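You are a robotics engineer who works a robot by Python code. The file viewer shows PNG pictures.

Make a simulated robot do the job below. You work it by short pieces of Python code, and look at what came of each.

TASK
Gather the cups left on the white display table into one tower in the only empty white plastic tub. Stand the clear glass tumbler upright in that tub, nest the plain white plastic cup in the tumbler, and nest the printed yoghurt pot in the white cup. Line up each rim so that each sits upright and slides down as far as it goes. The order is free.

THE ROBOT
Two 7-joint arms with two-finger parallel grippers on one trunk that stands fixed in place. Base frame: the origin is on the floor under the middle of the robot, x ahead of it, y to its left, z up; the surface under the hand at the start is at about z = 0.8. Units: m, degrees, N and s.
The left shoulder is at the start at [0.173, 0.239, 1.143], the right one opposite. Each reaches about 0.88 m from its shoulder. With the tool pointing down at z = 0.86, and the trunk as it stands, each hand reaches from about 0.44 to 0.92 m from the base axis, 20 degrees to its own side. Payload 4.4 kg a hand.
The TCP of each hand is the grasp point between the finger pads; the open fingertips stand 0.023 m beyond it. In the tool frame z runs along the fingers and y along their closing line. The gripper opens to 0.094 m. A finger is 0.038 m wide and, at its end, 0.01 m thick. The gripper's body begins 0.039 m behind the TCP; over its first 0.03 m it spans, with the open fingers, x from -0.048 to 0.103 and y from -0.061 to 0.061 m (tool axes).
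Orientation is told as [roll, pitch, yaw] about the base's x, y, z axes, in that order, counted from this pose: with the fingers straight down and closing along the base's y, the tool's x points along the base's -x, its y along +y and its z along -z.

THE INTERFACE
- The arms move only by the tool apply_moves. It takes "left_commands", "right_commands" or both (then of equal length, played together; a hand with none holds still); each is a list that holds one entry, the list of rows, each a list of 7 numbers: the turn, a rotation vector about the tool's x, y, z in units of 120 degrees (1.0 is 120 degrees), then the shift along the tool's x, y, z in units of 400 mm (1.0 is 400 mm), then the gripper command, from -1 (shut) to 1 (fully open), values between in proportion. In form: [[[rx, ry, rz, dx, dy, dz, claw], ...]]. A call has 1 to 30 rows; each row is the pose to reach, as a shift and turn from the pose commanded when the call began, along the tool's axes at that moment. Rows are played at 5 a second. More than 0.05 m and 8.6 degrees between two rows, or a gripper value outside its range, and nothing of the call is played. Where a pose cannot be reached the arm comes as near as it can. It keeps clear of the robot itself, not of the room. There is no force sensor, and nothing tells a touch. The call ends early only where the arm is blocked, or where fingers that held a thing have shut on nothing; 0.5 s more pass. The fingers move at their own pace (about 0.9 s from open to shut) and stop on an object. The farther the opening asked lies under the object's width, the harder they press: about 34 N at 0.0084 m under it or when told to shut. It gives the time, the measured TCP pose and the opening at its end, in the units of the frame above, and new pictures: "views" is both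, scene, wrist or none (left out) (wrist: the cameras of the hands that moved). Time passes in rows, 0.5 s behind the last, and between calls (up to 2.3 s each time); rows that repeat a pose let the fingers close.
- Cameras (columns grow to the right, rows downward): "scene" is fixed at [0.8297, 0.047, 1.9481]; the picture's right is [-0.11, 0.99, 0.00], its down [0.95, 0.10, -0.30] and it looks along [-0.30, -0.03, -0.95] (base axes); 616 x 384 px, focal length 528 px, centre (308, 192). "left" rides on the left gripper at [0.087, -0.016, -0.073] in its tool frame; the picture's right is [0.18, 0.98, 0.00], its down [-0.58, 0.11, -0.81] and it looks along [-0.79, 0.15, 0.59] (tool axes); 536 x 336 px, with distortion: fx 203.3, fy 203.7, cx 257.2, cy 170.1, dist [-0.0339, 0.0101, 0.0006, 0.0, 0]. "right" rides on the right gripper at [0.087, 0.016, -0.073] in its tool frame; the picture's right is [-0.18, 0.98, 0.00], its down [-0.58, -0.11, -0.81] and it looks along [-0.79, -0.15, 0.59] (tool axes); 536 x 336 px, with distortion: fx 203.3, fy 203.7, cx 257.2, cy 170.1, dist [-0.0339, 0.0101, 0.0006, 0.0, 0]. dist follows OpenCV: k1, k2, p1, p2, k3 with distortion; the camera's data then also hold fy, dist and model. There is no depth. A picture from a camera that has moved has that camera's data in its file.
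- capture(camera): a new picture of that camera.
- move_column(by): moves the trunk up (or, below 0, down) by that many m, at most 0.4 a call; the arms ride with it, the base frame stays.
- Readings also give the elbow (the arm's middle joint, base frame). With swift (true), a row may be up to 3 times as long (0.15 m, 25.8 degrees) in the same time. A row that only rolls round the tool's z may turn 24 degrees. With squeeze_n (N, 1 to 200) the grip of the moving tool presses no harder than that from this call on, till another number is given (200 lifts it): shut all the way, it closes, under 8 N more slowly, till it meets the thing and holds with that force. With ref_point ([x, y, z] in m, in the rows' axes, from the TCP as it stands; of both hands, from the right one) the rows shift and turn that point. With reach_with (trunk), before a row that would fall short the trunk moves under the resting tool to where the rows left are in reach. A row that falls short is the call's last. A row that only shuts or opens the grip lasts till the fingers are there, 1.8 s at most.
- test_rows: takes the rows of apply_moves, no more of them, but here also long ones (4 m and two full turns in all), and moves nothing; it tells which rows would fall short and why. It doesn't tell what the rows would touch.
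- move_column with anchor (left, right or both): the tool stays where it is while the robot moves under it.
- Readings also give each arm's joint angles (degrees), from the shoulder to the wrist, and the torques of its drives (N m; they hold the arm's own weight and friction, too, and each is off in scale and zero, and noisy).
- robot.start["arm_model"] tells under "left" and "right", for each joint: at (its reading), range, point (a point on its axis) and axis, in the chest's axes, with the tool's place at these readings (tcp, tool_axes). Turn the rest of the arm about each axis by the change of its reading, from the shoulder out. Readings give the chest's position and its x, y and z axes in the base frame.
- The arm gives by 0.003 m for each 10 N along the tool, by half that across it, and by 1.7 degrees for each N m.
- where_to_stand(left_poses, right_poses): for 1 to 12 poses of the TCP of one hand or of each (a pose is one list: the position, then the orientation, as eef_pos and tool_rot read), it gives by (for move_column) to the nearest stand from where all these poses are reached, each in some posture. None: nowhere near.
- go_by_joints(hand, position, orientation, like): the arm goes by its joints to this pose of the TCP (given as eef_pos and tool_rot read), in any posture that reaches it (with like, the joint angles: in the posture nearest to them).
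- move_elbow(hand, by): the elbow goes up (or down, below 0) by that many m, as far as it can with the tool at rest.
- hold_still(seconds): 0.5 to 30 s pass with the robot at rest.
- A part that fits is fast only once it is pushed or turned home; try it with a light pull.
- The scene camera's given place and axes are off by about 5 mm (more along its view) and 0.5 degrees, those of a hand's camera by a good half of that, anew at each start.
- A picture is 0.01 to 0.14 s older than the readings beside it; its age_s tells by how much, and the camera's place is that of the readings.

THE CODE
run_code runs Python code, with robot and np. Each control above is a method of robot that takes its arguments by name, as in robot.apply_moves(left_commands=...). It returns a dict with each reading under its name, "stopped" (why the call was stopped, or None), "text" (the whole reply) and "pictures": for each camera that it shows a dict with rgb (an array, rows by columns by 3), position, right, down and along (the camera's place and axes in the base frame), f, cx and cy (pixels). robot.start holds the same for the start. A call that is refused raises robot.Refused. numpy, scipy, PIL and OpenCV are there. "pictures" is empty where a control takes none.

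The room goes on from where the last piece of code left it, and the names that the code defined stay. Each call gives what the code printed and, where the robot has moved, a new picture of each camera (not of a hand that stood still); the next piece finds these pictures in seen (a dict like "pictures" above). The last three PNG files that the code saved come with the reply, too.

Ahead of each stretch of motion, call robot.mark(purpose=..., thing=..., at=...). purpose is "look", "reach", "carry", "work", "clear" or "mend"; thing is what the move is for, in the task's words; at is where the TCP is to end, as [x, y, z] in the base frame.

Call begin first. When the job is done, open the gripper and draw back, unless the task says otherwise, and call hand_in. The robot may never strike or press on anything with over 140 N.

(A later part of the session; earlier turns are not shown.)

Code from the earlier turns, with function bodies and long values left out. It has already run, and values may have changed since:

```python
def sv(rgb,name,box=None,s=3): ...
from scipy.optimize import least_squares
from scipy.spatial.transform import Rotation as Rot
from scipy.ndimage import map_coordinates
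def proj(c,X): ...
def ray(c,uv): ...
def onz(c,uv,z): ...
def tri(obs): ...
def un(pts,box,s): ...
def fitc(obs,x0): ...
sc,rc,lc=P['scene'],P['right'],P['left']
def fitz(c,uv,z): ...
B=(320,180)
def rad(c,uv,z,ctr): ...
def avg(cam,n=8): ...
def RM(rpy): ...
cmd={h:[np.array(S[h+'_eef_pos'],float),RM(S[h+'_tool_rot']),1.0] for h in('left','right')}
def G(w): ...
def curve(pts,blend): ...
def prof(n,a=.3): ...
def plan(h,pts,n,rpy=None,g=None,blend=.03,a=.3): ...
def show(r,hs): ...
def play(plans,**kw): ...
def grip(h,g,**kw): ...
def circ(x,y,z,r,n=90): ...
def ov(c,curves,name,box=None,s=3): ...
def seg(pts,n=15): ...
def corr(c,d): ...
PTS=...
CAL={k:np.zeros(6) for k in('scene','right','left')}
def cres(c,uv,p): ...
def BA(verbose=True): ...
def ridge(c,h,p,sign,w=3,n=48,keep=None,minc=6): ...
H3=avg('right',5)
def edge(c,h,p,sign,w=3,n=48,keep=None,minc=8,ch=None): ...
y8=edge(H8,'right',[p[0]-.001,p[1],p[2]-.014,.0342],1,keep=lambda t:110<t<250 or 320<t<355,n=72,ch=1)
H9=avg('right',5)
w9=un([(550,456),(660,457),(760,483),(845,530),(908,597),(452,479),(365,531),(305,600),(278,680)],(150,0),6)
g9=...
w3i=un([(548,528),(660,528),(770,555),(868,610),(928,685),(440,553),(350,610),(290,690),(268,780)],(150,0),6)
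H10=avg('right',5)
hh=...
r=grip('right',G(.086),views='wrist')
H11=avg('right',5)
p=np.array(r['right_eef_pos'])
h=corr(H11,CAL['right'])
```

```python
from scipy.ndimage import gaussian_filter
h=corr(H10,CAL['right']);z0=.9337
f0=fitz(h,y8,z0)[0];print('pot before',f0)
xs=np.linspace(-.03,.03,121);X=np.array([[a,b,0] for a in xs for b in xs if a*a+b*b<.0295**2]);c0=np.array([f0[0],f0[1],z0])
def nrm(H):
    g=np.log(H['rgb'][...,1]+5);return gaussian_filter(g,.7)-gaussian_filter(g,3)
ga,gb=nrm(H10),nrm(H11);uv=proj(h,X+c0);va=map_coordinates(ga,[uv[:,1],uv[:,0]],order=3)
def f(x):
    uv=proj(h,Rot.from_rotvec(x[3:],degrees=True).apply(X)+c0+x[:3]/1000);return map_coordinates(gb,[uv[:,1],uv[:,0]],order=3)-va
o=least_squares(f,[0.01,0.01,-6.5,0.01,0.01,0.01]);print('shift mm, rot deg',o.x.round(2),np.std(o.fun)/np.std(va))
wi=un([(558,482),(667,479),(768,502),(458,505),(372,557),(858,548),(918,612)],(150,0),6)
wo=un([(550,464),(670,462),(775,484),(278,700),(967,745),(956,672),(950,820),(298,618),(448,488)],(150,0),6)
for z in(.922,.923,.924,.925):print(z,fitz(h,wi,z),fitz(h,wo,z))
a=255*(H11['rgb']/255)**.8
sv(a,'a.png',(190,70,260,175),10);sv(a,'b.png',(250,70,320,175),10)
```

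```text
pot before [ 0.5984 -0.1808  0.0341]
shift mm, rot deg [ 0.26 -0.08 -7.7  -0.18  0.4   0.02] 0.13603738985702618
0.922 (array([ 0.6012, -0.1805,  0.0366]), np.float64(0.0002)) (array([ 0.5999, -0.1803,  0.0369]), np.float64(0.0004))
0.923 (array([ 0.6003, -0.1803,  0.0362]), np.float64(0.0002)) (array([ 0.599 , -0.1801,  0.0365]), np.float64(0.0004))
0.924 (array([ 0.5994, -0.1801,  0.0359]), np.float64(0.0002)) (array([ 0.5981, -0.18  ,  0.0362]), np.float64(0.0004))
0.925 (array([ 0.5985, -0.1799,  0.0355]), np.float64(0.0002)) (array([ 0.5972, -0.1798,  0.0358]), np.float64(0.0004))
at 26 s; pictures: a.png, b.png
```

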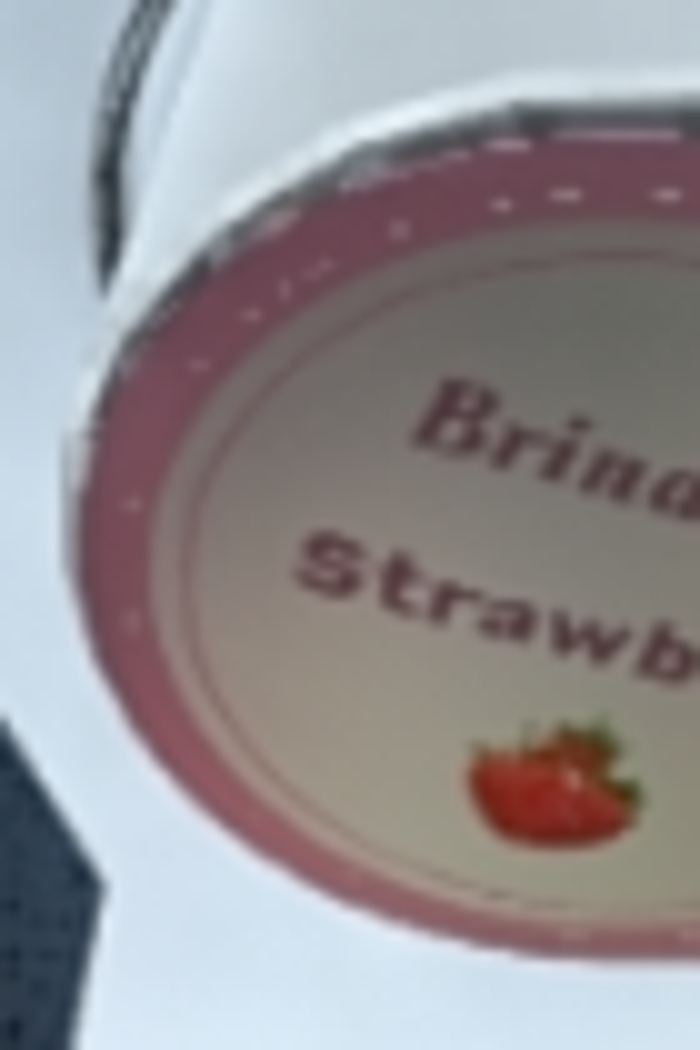

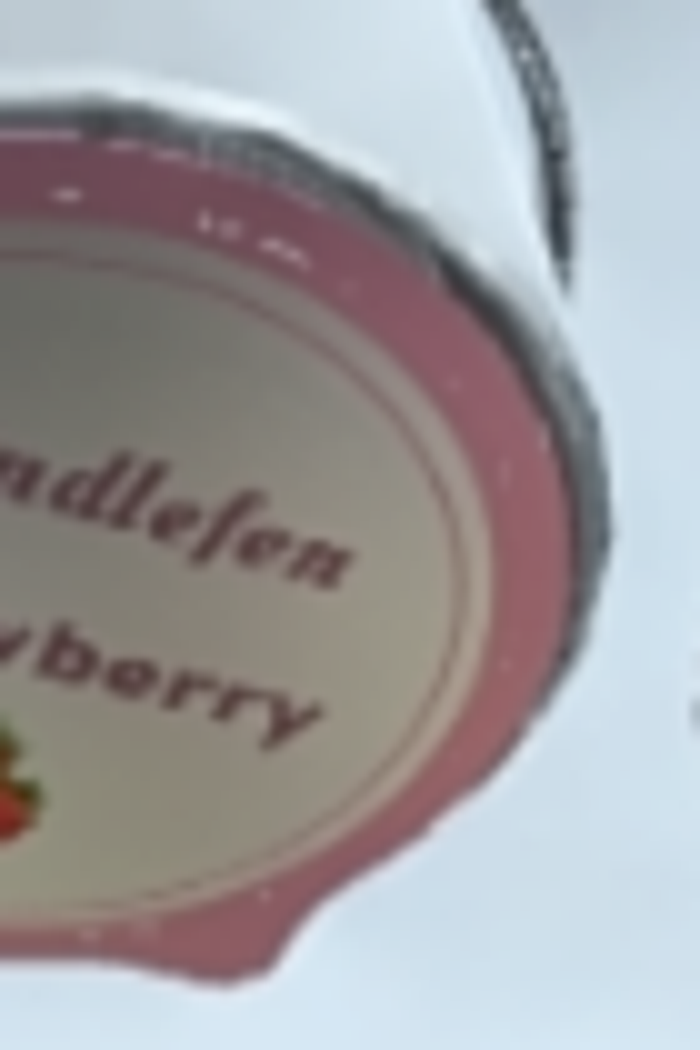

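```python
plR=plan('right',[[.5988,-.1799,1.02],[.54,-.43,1.06]],15,g=1.0,blend=[(.055,.10)],a=.25)
plL=plan('left',[[.599,-.1795,1.05],[.599,-.1795,.975]],15,[0,0,0],blend=[(.14,.065)])
print(robot.test_rows(left_commands=[plL[0]],right_commands=[plR[0]])['text'])
print(np.linalg.norm(np.diff(np.array(plL[0])[:,3:6],axis=0),axis=1).max()*.4)
s=corr(sc,CAL['scene']);l=corr(lc,CAL['left'])
for ob in PTS: print(tri([(corr(c,CAL[k]),uv) for k,c,uv in ob])[0])
print(onz(s,un([(570,600),(990,600),(780,768),(583,350),(987,300),(300,133)],B,5),.86))
```

```text
every row is in reach
0.041687810287905136
[0.74875137 0.29838863 0.8578402 ]
[0.74496666 0.45777227 0.85571407]
[0.73983065 0.25053468 0.85789378]
[0.72594515 0.22957612 0.91201372]
[0.70841854 0.22981224 0.91296973]
[[0.69357778 0.28904498 0.86      ]
 [0.67515792 0.4588933  0.86      ]
 [0.75068929 0.37483779 0.86      ]
 [0.58985136 0.29064344 0.86      ]
 [0.55013719 0.45891626 0.86      ]
 [0.50852605 0.16663025 0.86      ]]
at 26 s; pictures: scene
```

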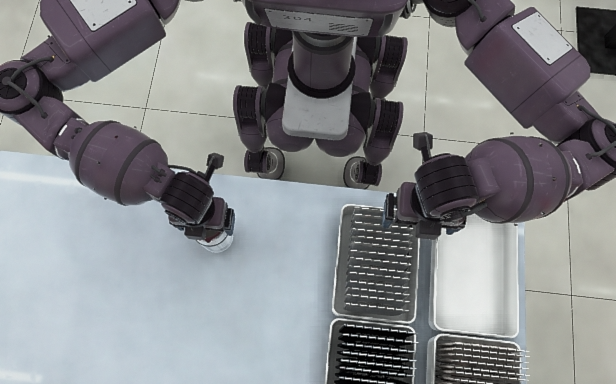

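```python
robot.mark(purpose="reach",thing="clear glass tumbler",at=[.599,-.1795,.894])
plL=plan('left',[[.599,-.1795,1.05],[.599,-.1795,.968]],15,[0,0,0],blend=[(.14,.065)])
r=play({'left':plL,'right':plR},views='both')
L1=avg('left',5);l=corr(L1,CAL['left'])
ov(l,[(circ(.599,-.1795,.8892,.0388),'red'),(circ(.599,-.1798,.926,.0341),'blue')],'a.png',(140,0,360,190),6)
SC2=r['pictures']['scene'];ov(corr(SC2,CAL['scene']),[(circ(.63,.374,.804,.035),'red'),(seg(np.array([[.51,.289,.858],[.75,.289,.858],[.75,.459,.858],[.51,.459,.858],[.51,.289,.858]])),'blue')],'b.png',(400,190,560,360),6)
```

```text
t 28.9 stopped None
left [0.5985, -0.1817, 0.9684] [0.0, 0.0, 0.0] gap 0.0938 
  q [108.6, 15.8, -72.0, 79.1, 85.3, -91.3, 85.7] tau [23.58, 5.76, 9.81, 0.38, 0.29, -0.15, -0.18] elbow [0.5412, 0.1607, 1.1243]
right [0.54, -0.4305, 1.0612] [0.1, 0.0, 0.2] gap 0.093 
  q [76.7, 108.7, -52.2, 118.3, -74.0, 84.0, -147.2] tau [10.02, 10.94, 8.3, -3.3, -0.21, 0.22, -0.04] elbow [0.2357, -0.592, 1.2497]
left 4.985621544258458
at 29 s; pictures: scene, right, left, a.png, b.png
```

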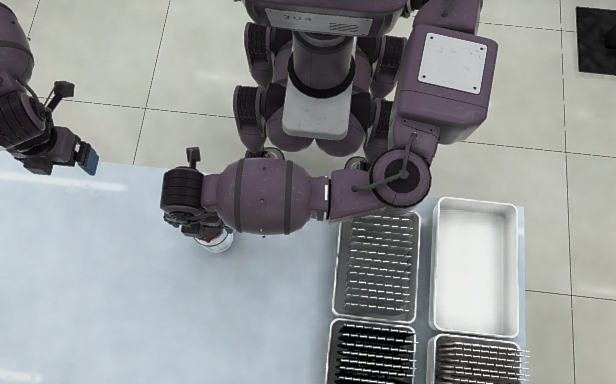

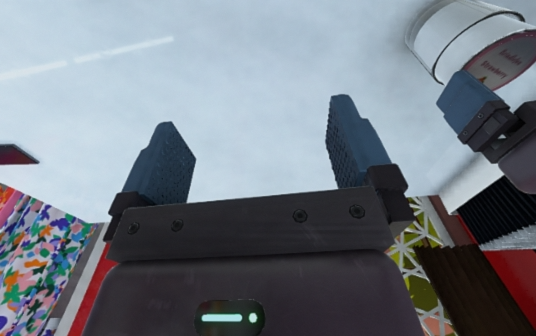

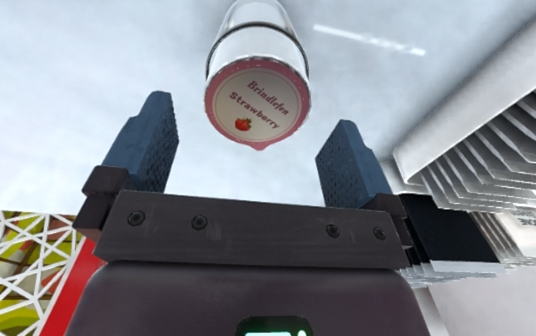

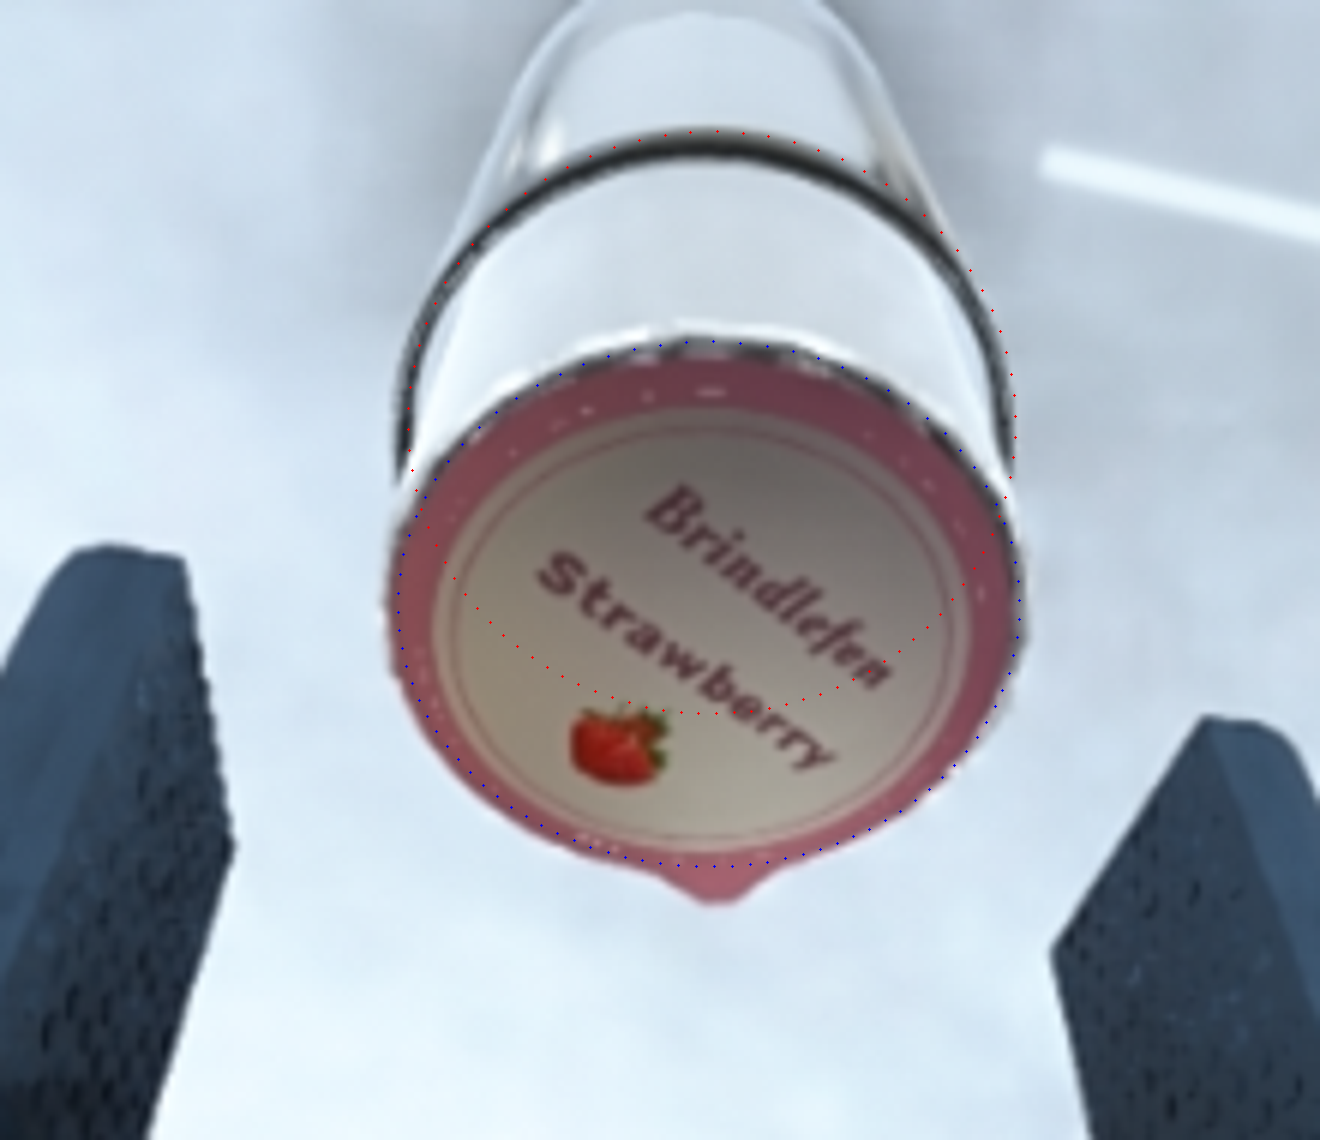

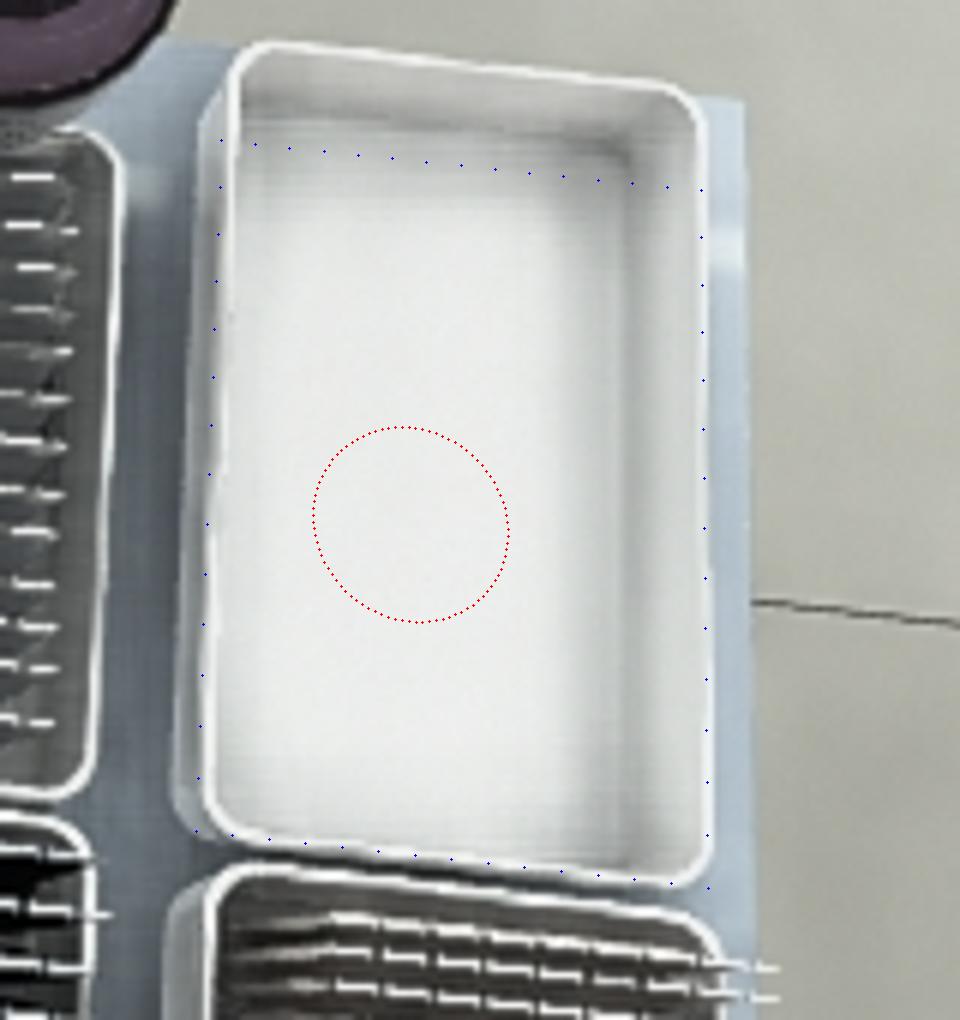

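```python
gl=un([(700,148),(600,162),(520,205),(450,278),(413,360),(403,440),(800,165),(880,205),(945,265),(990,350),(1005,430)],(140,0),6)
fg=fitz(l,gl,.8892);tc=L1['position']+[.087,.016,-.073];print(fg,tc)
d=fg[0][:2]-tc[:2];print(d);assert np.abs(d).max()<.005
T=[cmd['left'][0][0]+d[0],cmd['left'][0][1]+d[1],.894]
r=play({'left':plan('left',[T],7,a=.4)},views='wrist')
if not r['stopped']:
    r=grip('left',-1,squeeze_n=25,views='wrist')
L2=avg('left',4);sv(L2['rgb'],'a.png',(120,0,400,220),5)
R2=avg('right',4);sv(R2['rgb'],'b.png',(380,0,536,160),7)
```

```text
(array([ 0.6005, -0.1803,  0.0387]), np.float64(0.0002)) [ 0.5995 -0.1818  0.9698]
[0.001  0.0015]
t 30.7 stopped None
left [0.5991, -0.1788, 0.8931] [0.0, 0.0, 0.0] gap 0.0938 
  q [103.6, 14.3, -76.4, 77.6, 81.0, -86.0, 84.9] tau [23.88, 4.68, 10.04, 1.28, 0.25, -0.23, -0.13] elbow [0.5385, 0.1618, 1.0863]
t 32.2 stopped None
left [0.6, -0.1779, 0.8943] [0.0, 0.0, 0.0] gap 0.0794 
  q [103.6, 14.3, -76.3, 77.5, 81.0, -86.1, 84.9] tau [22.87, 5.06, 8.84, 1.32, 0.4, -0.24, -0.16] elbow [0.5385, 0.1618, 1.0863]
left 3.819891774640507
right 3.3822567782855764
at 32 s; pictures: scene, left, a.png, b.png
```

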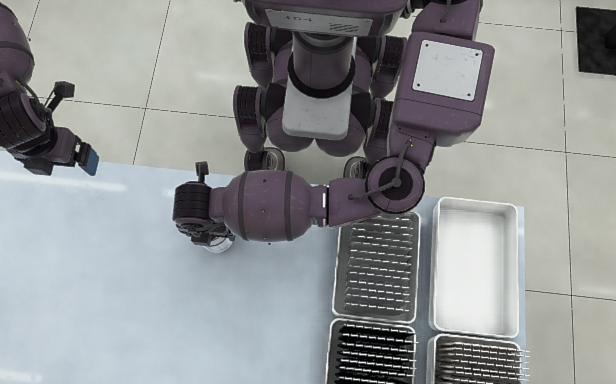

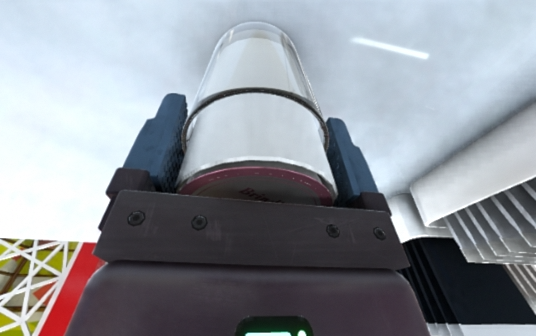

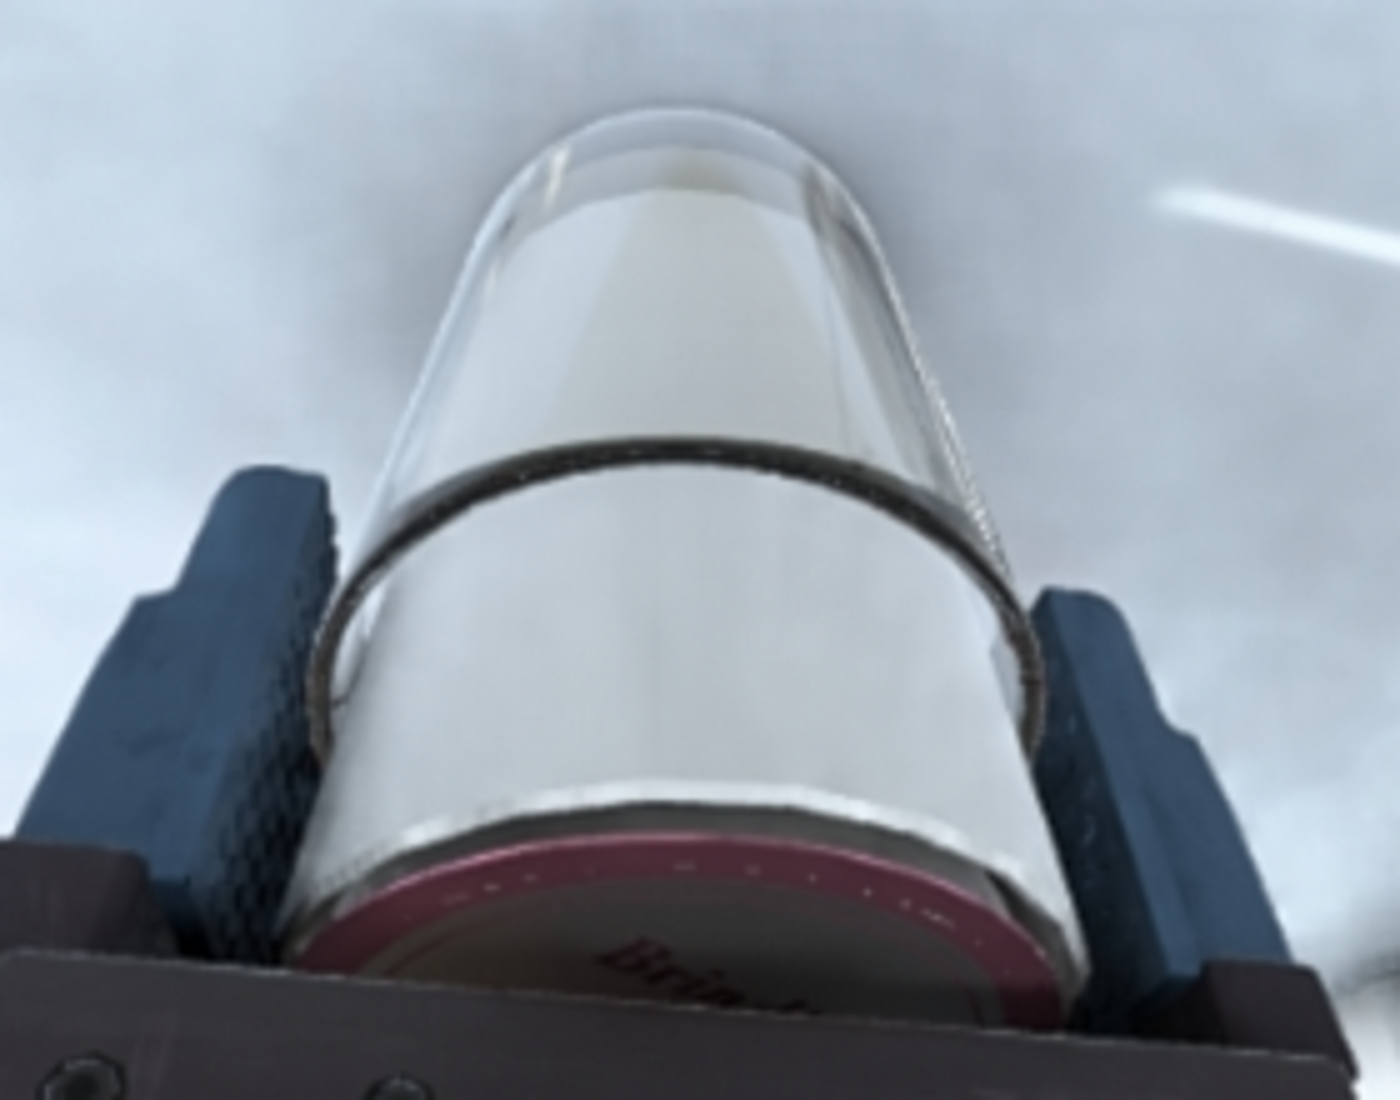

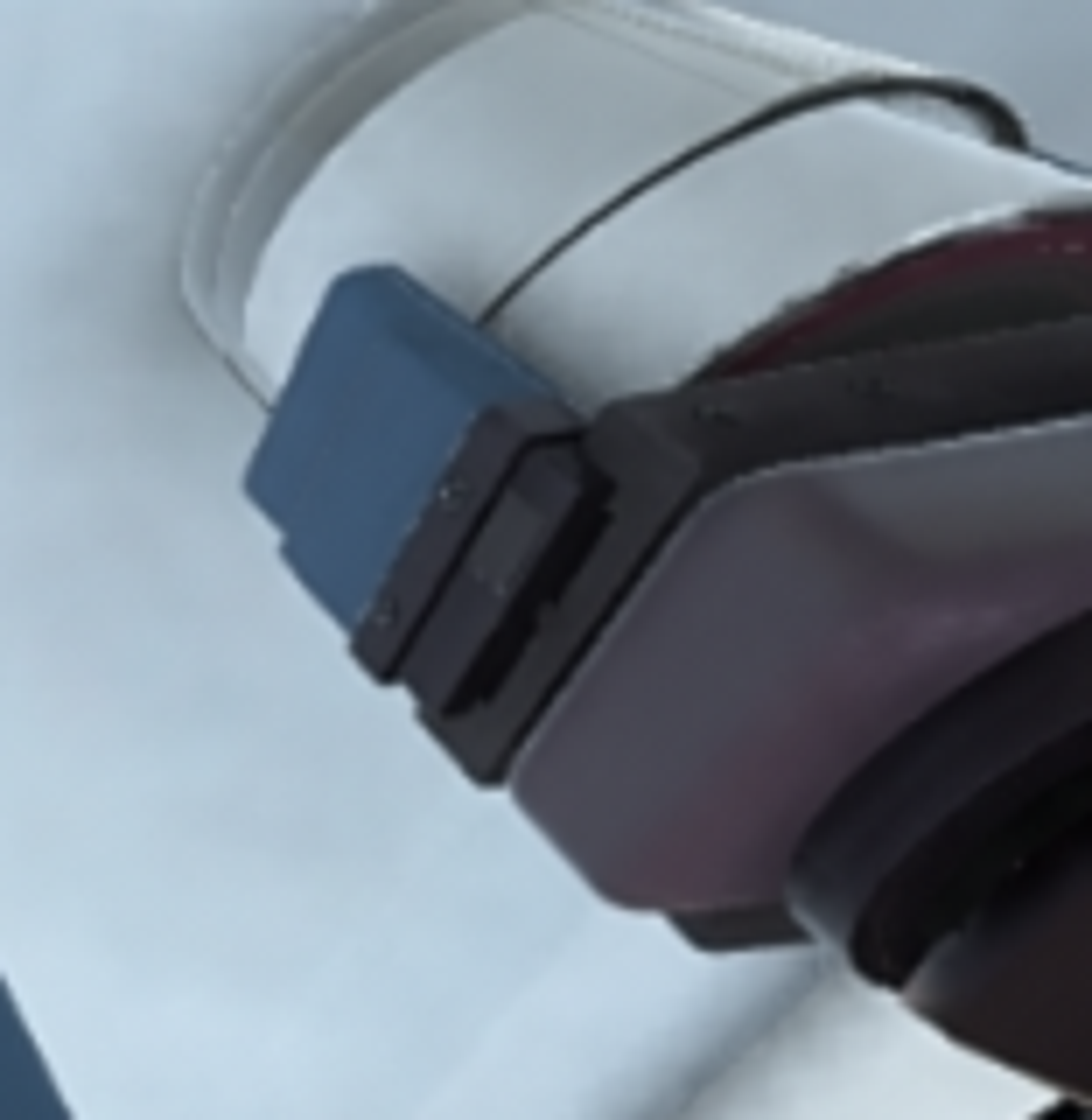

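```python
robot.mark(purpose="carry",thing="clear glass tumbler with the nested cups",at=[.61,.376,.896])
pl=plan('left',[[T[0],T[1],1.05],[.61,.376,1.05],[.61,.376,.908]],29,blend=[(.13,.17),(.085,.085)])
t=robot.test_rows(left_commands=[pl[0]])['text'];print(t)
if 'every row is in reach' in t:
    r=play({'left':pl},views='both')
    L3=avg('left',4);sv(L3['rgb'],'a.png',(120,0,400,220),5)
    sv(r['pictures']['scene']['rgb'],'b.png',(400,190,560,360),6)
```

```text
every row is in reach
t 38.3 stopped None
left [0.6108, 0.3753, 0.9068] [0.0, 0.0, 0.0] gap 0.0794 
  q [74.7, 87.6, -62.8, 110.2, 88.4, -76.1, 41.9] tau [16.51, 14.98, 11.97, 0.03, 0.27, -0.24, -0.15] elbow [0.3382, 0.5749, 1.1525]
left 4.178802930556294
at 38 s; pictures: scene, left, a.png, b.png
```

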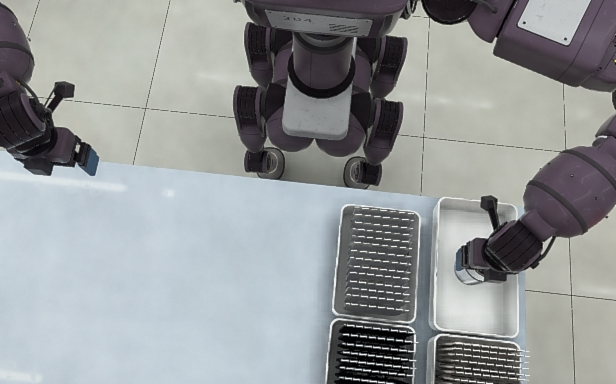

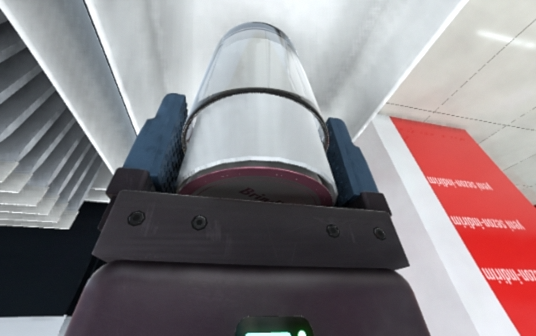

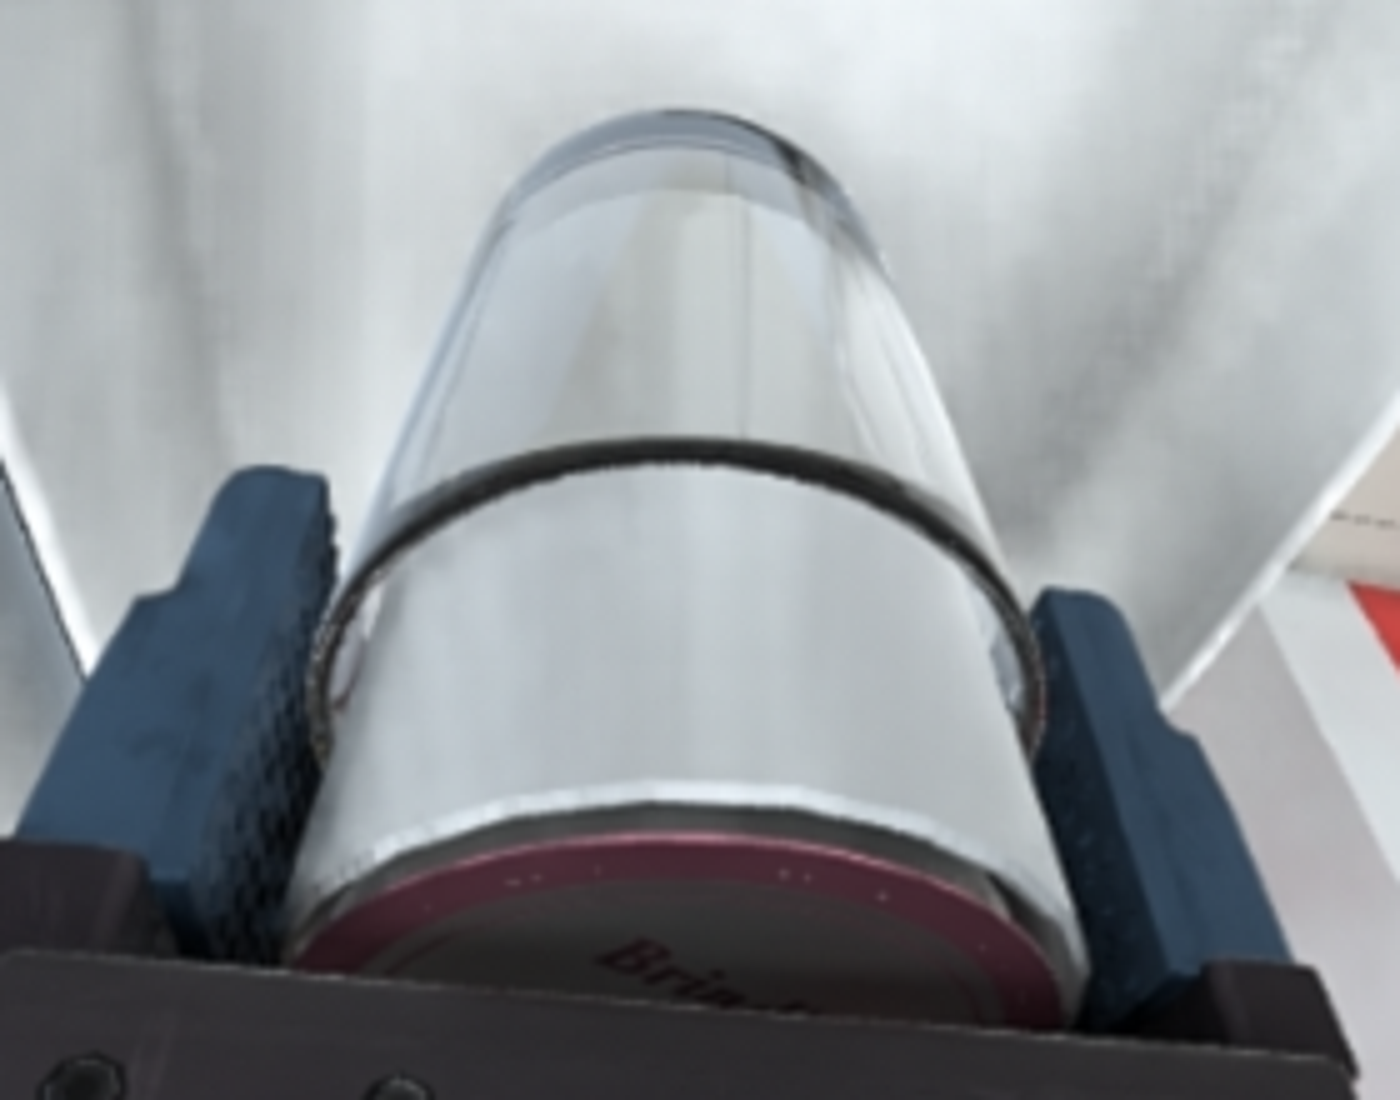

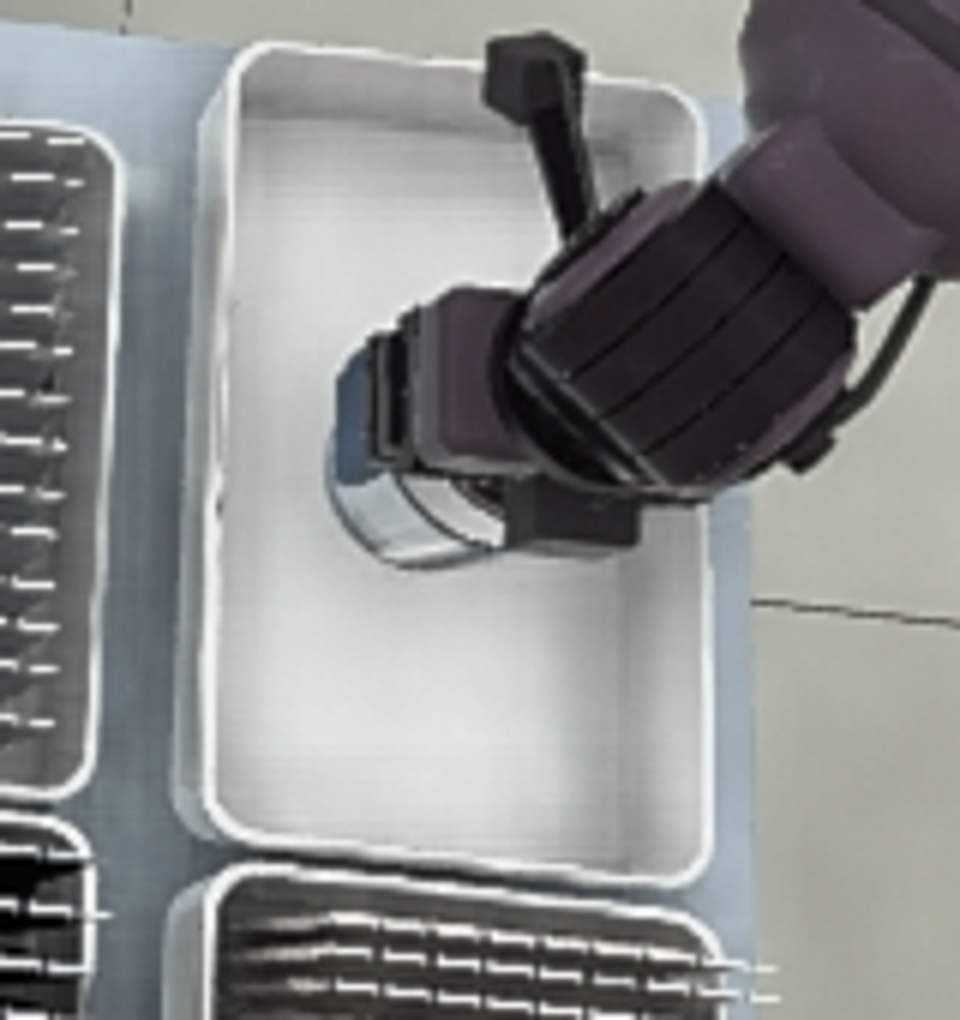

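```python
r=play({'left':plan('left',[[.61,.376,.896]],4)},views='wrist')
L4=avg('left',4);sv(L4['rgb'],'a.png',(120,0,400,220),5)
```

```text
t 39.4 stopped None
left [0.6095, 0.3751, 0.8992] [0.1, 0.0, 0.0] gap 0.0794 
  q [74.9, 87.1, -64.4, 109.8, 87.9, -75.0, 42.0] tau [12.83, 11.89, 8.63, -0.21, 0.21, -0.03, -0.12] elbow [0.3419, 0.5769, 1.1481]
left 5.279602694650719
at 39 s; pictures: scene, left, a.png
```

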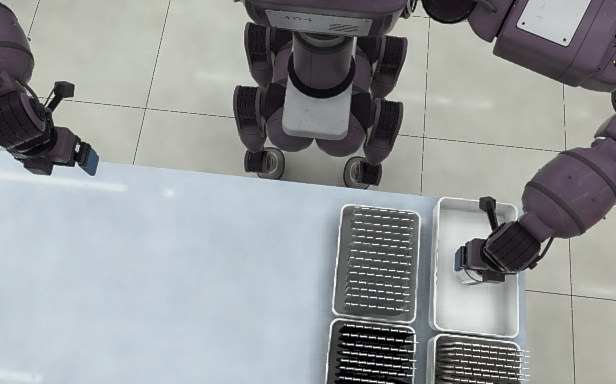

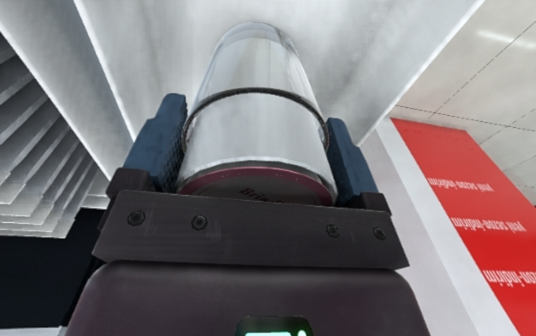

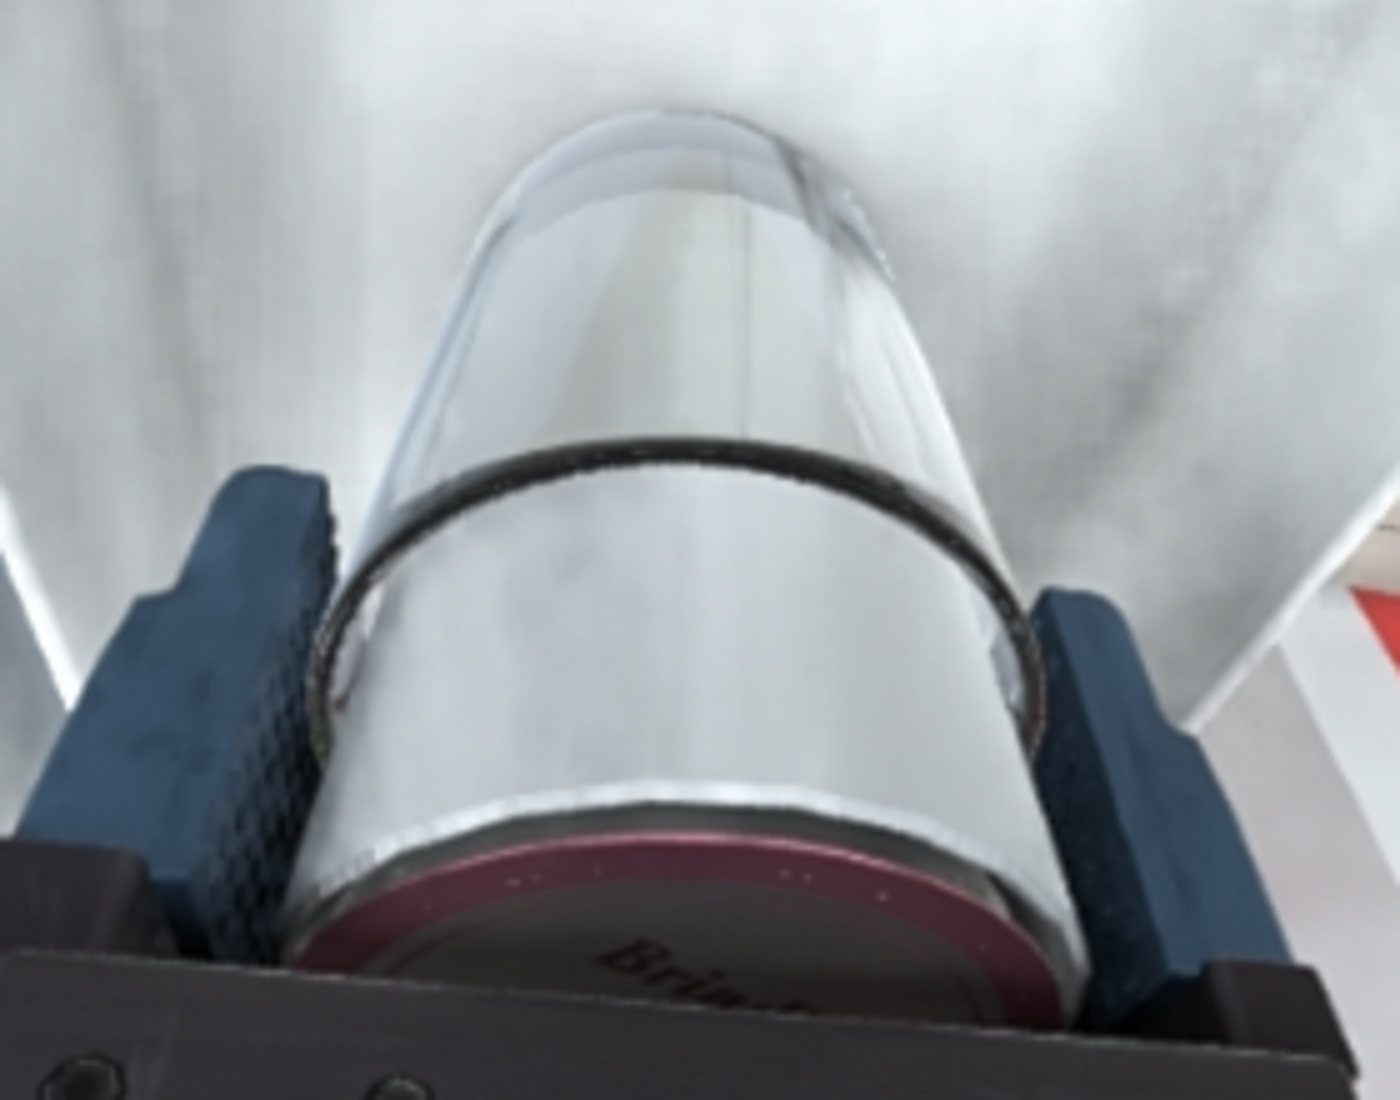

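```python
robot.mark(purpose="clear",thing="clear glass tumbler",at=[.53,.376,1.06])
r=grip('left',1.0)
r=play({'left':plan('left',[[.61,.376,1.02],[.53,.376,1.06]],10,blend=[(.05,.06)],a=.35)},views='both')
L5=avg('left',5);l=corr(L5,CAL['left']);SF=r['pictures']['scene']
cur=[(circ(.6105,.376,.894,.0388),'red'),(circ(.6105,.376,.931,.0341),'blue')]
ov(l,cur,'a.png',(170,20,320,170),7)
sv(SF['rgb'],'b.png',(320,180,560,384),5)
g5=ridge(L5,'left',[.6105,.376,.894,.0388],-1,w=4,n=72,minc=30,keep=lambda t:110<t<250);print('glass',fitz(l,g5,.894),len(g5))
y5=edge(L5,'left',[.6105,.376,.931,.0341],1,keep=lambda t:35<t<350,n=72,ch=1,w=3);print('pot',fitz(l,y5,.931),len(y5))
```

```text
t 40.3 stopped None
left [0.609, 0.3749, 0.8963] [0.1, -0.1, 0.0] gap 0.0939 
  q [74.8, 87.1, -64.4, 109.8, 87.7, -74.7, 42.1] tau [14.13, 12.66, 9.49, -0.6, 0.22, -0.19, -0.17] elbow [0.3414, 0.5752, 1.15]
t 42.8 stopped None
left [0.5303, 0.3746, 1.0604] [0.1, 0.0, 0.0] gap 0.0939 
  q [83.8, 104.6, -55.7, 124.8, 104.7, -85.6, 43.8] tau [10.68, 10.2, 8.92, -2.86, 0.42, -0.37, -0.22] elbow [0.2593, 0.5931, 1.2375]
left 4.035151961137291
glass (array([0.6101, 0.3751, 0.0384]), np.float64(0.0004)) 28
pot (array([0.6084, 0.375 , 0.0345]), np.float64(0.0018)) 62
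at 43 s; pictures: scene, left, a.png, b.png
```

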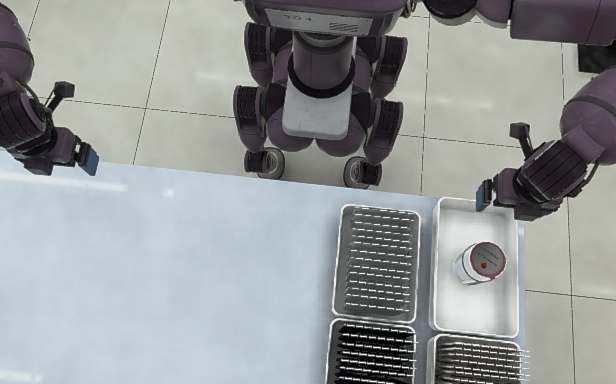

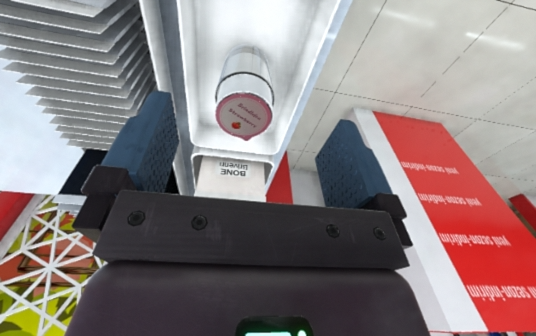

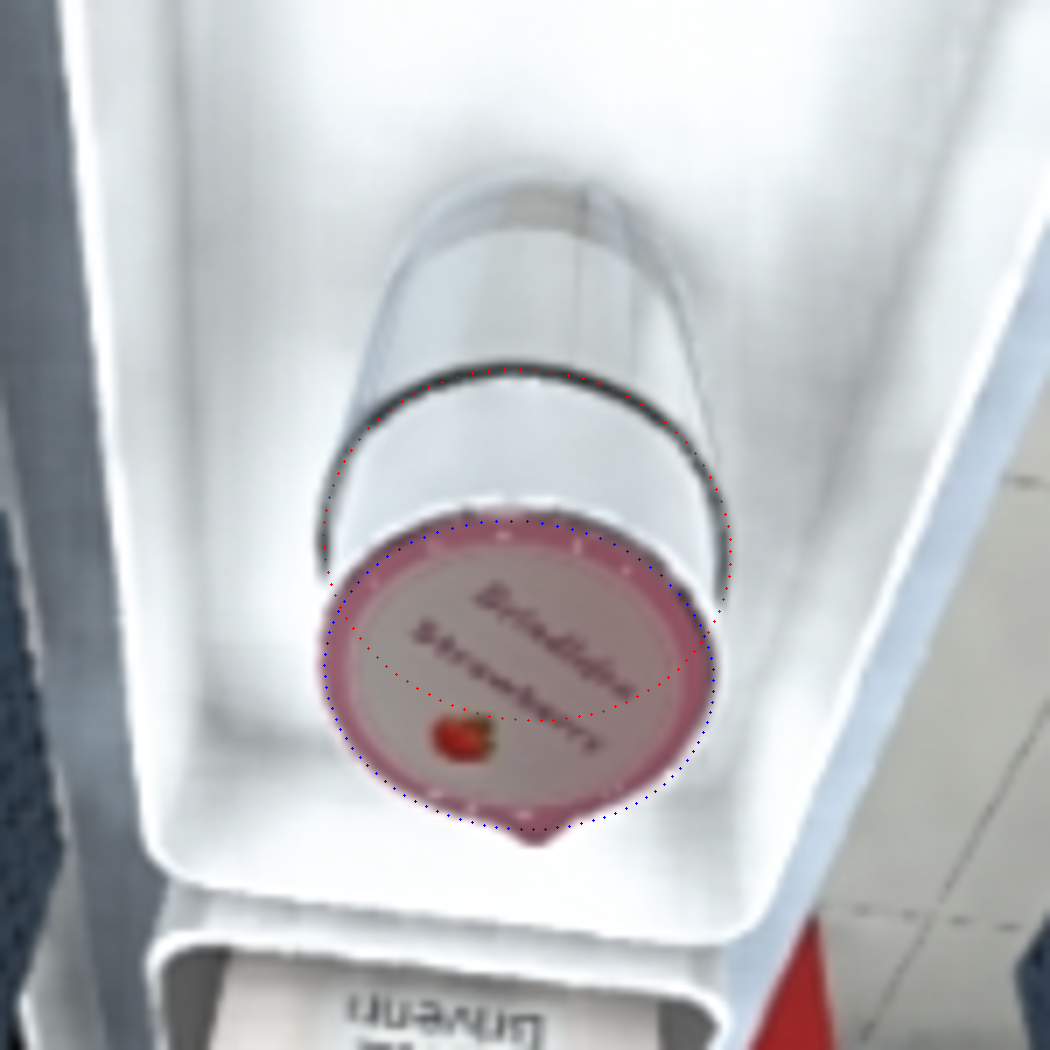

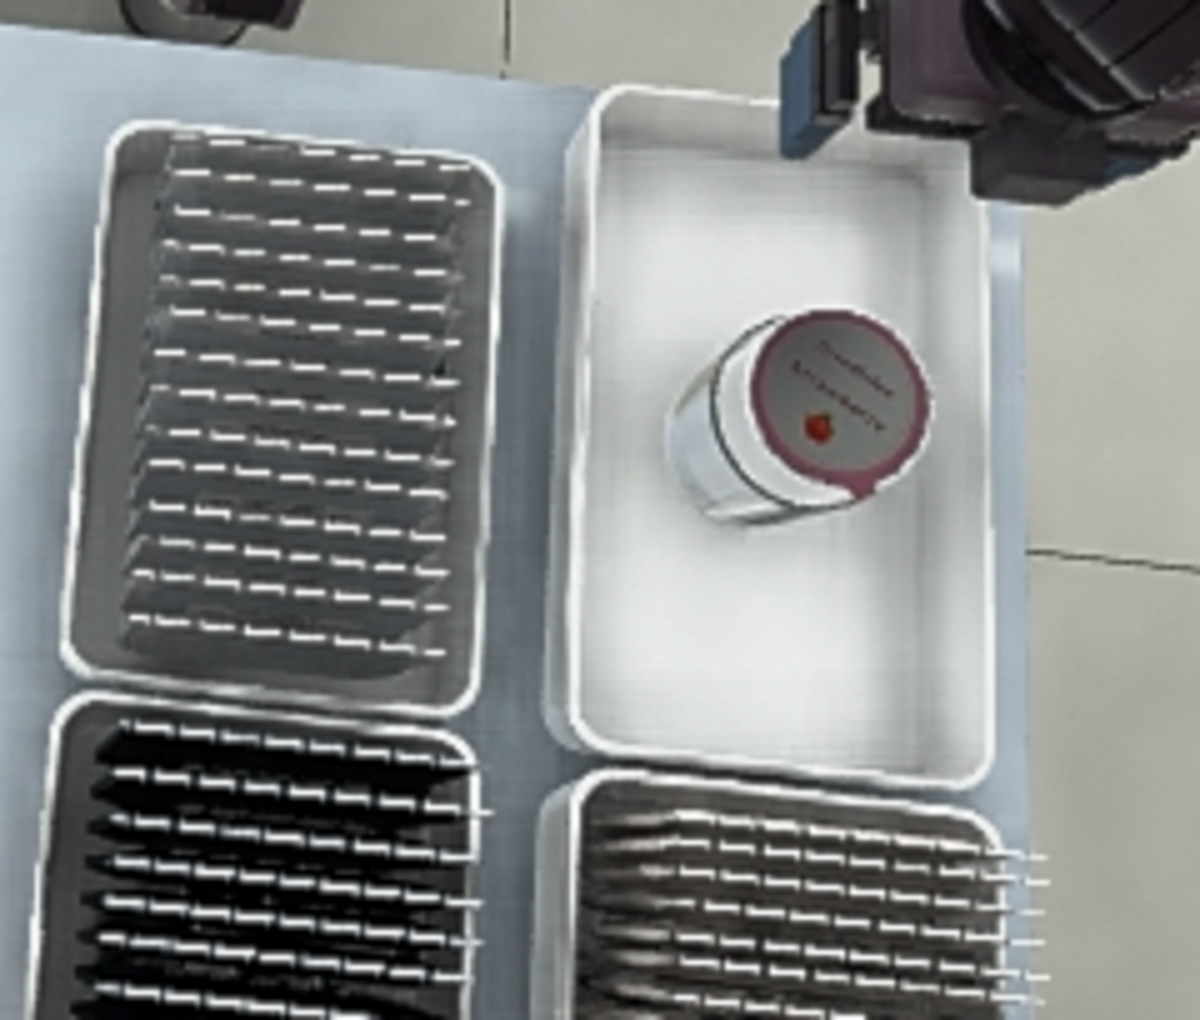

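Request:
hand_in()

```text
Handed in.
```

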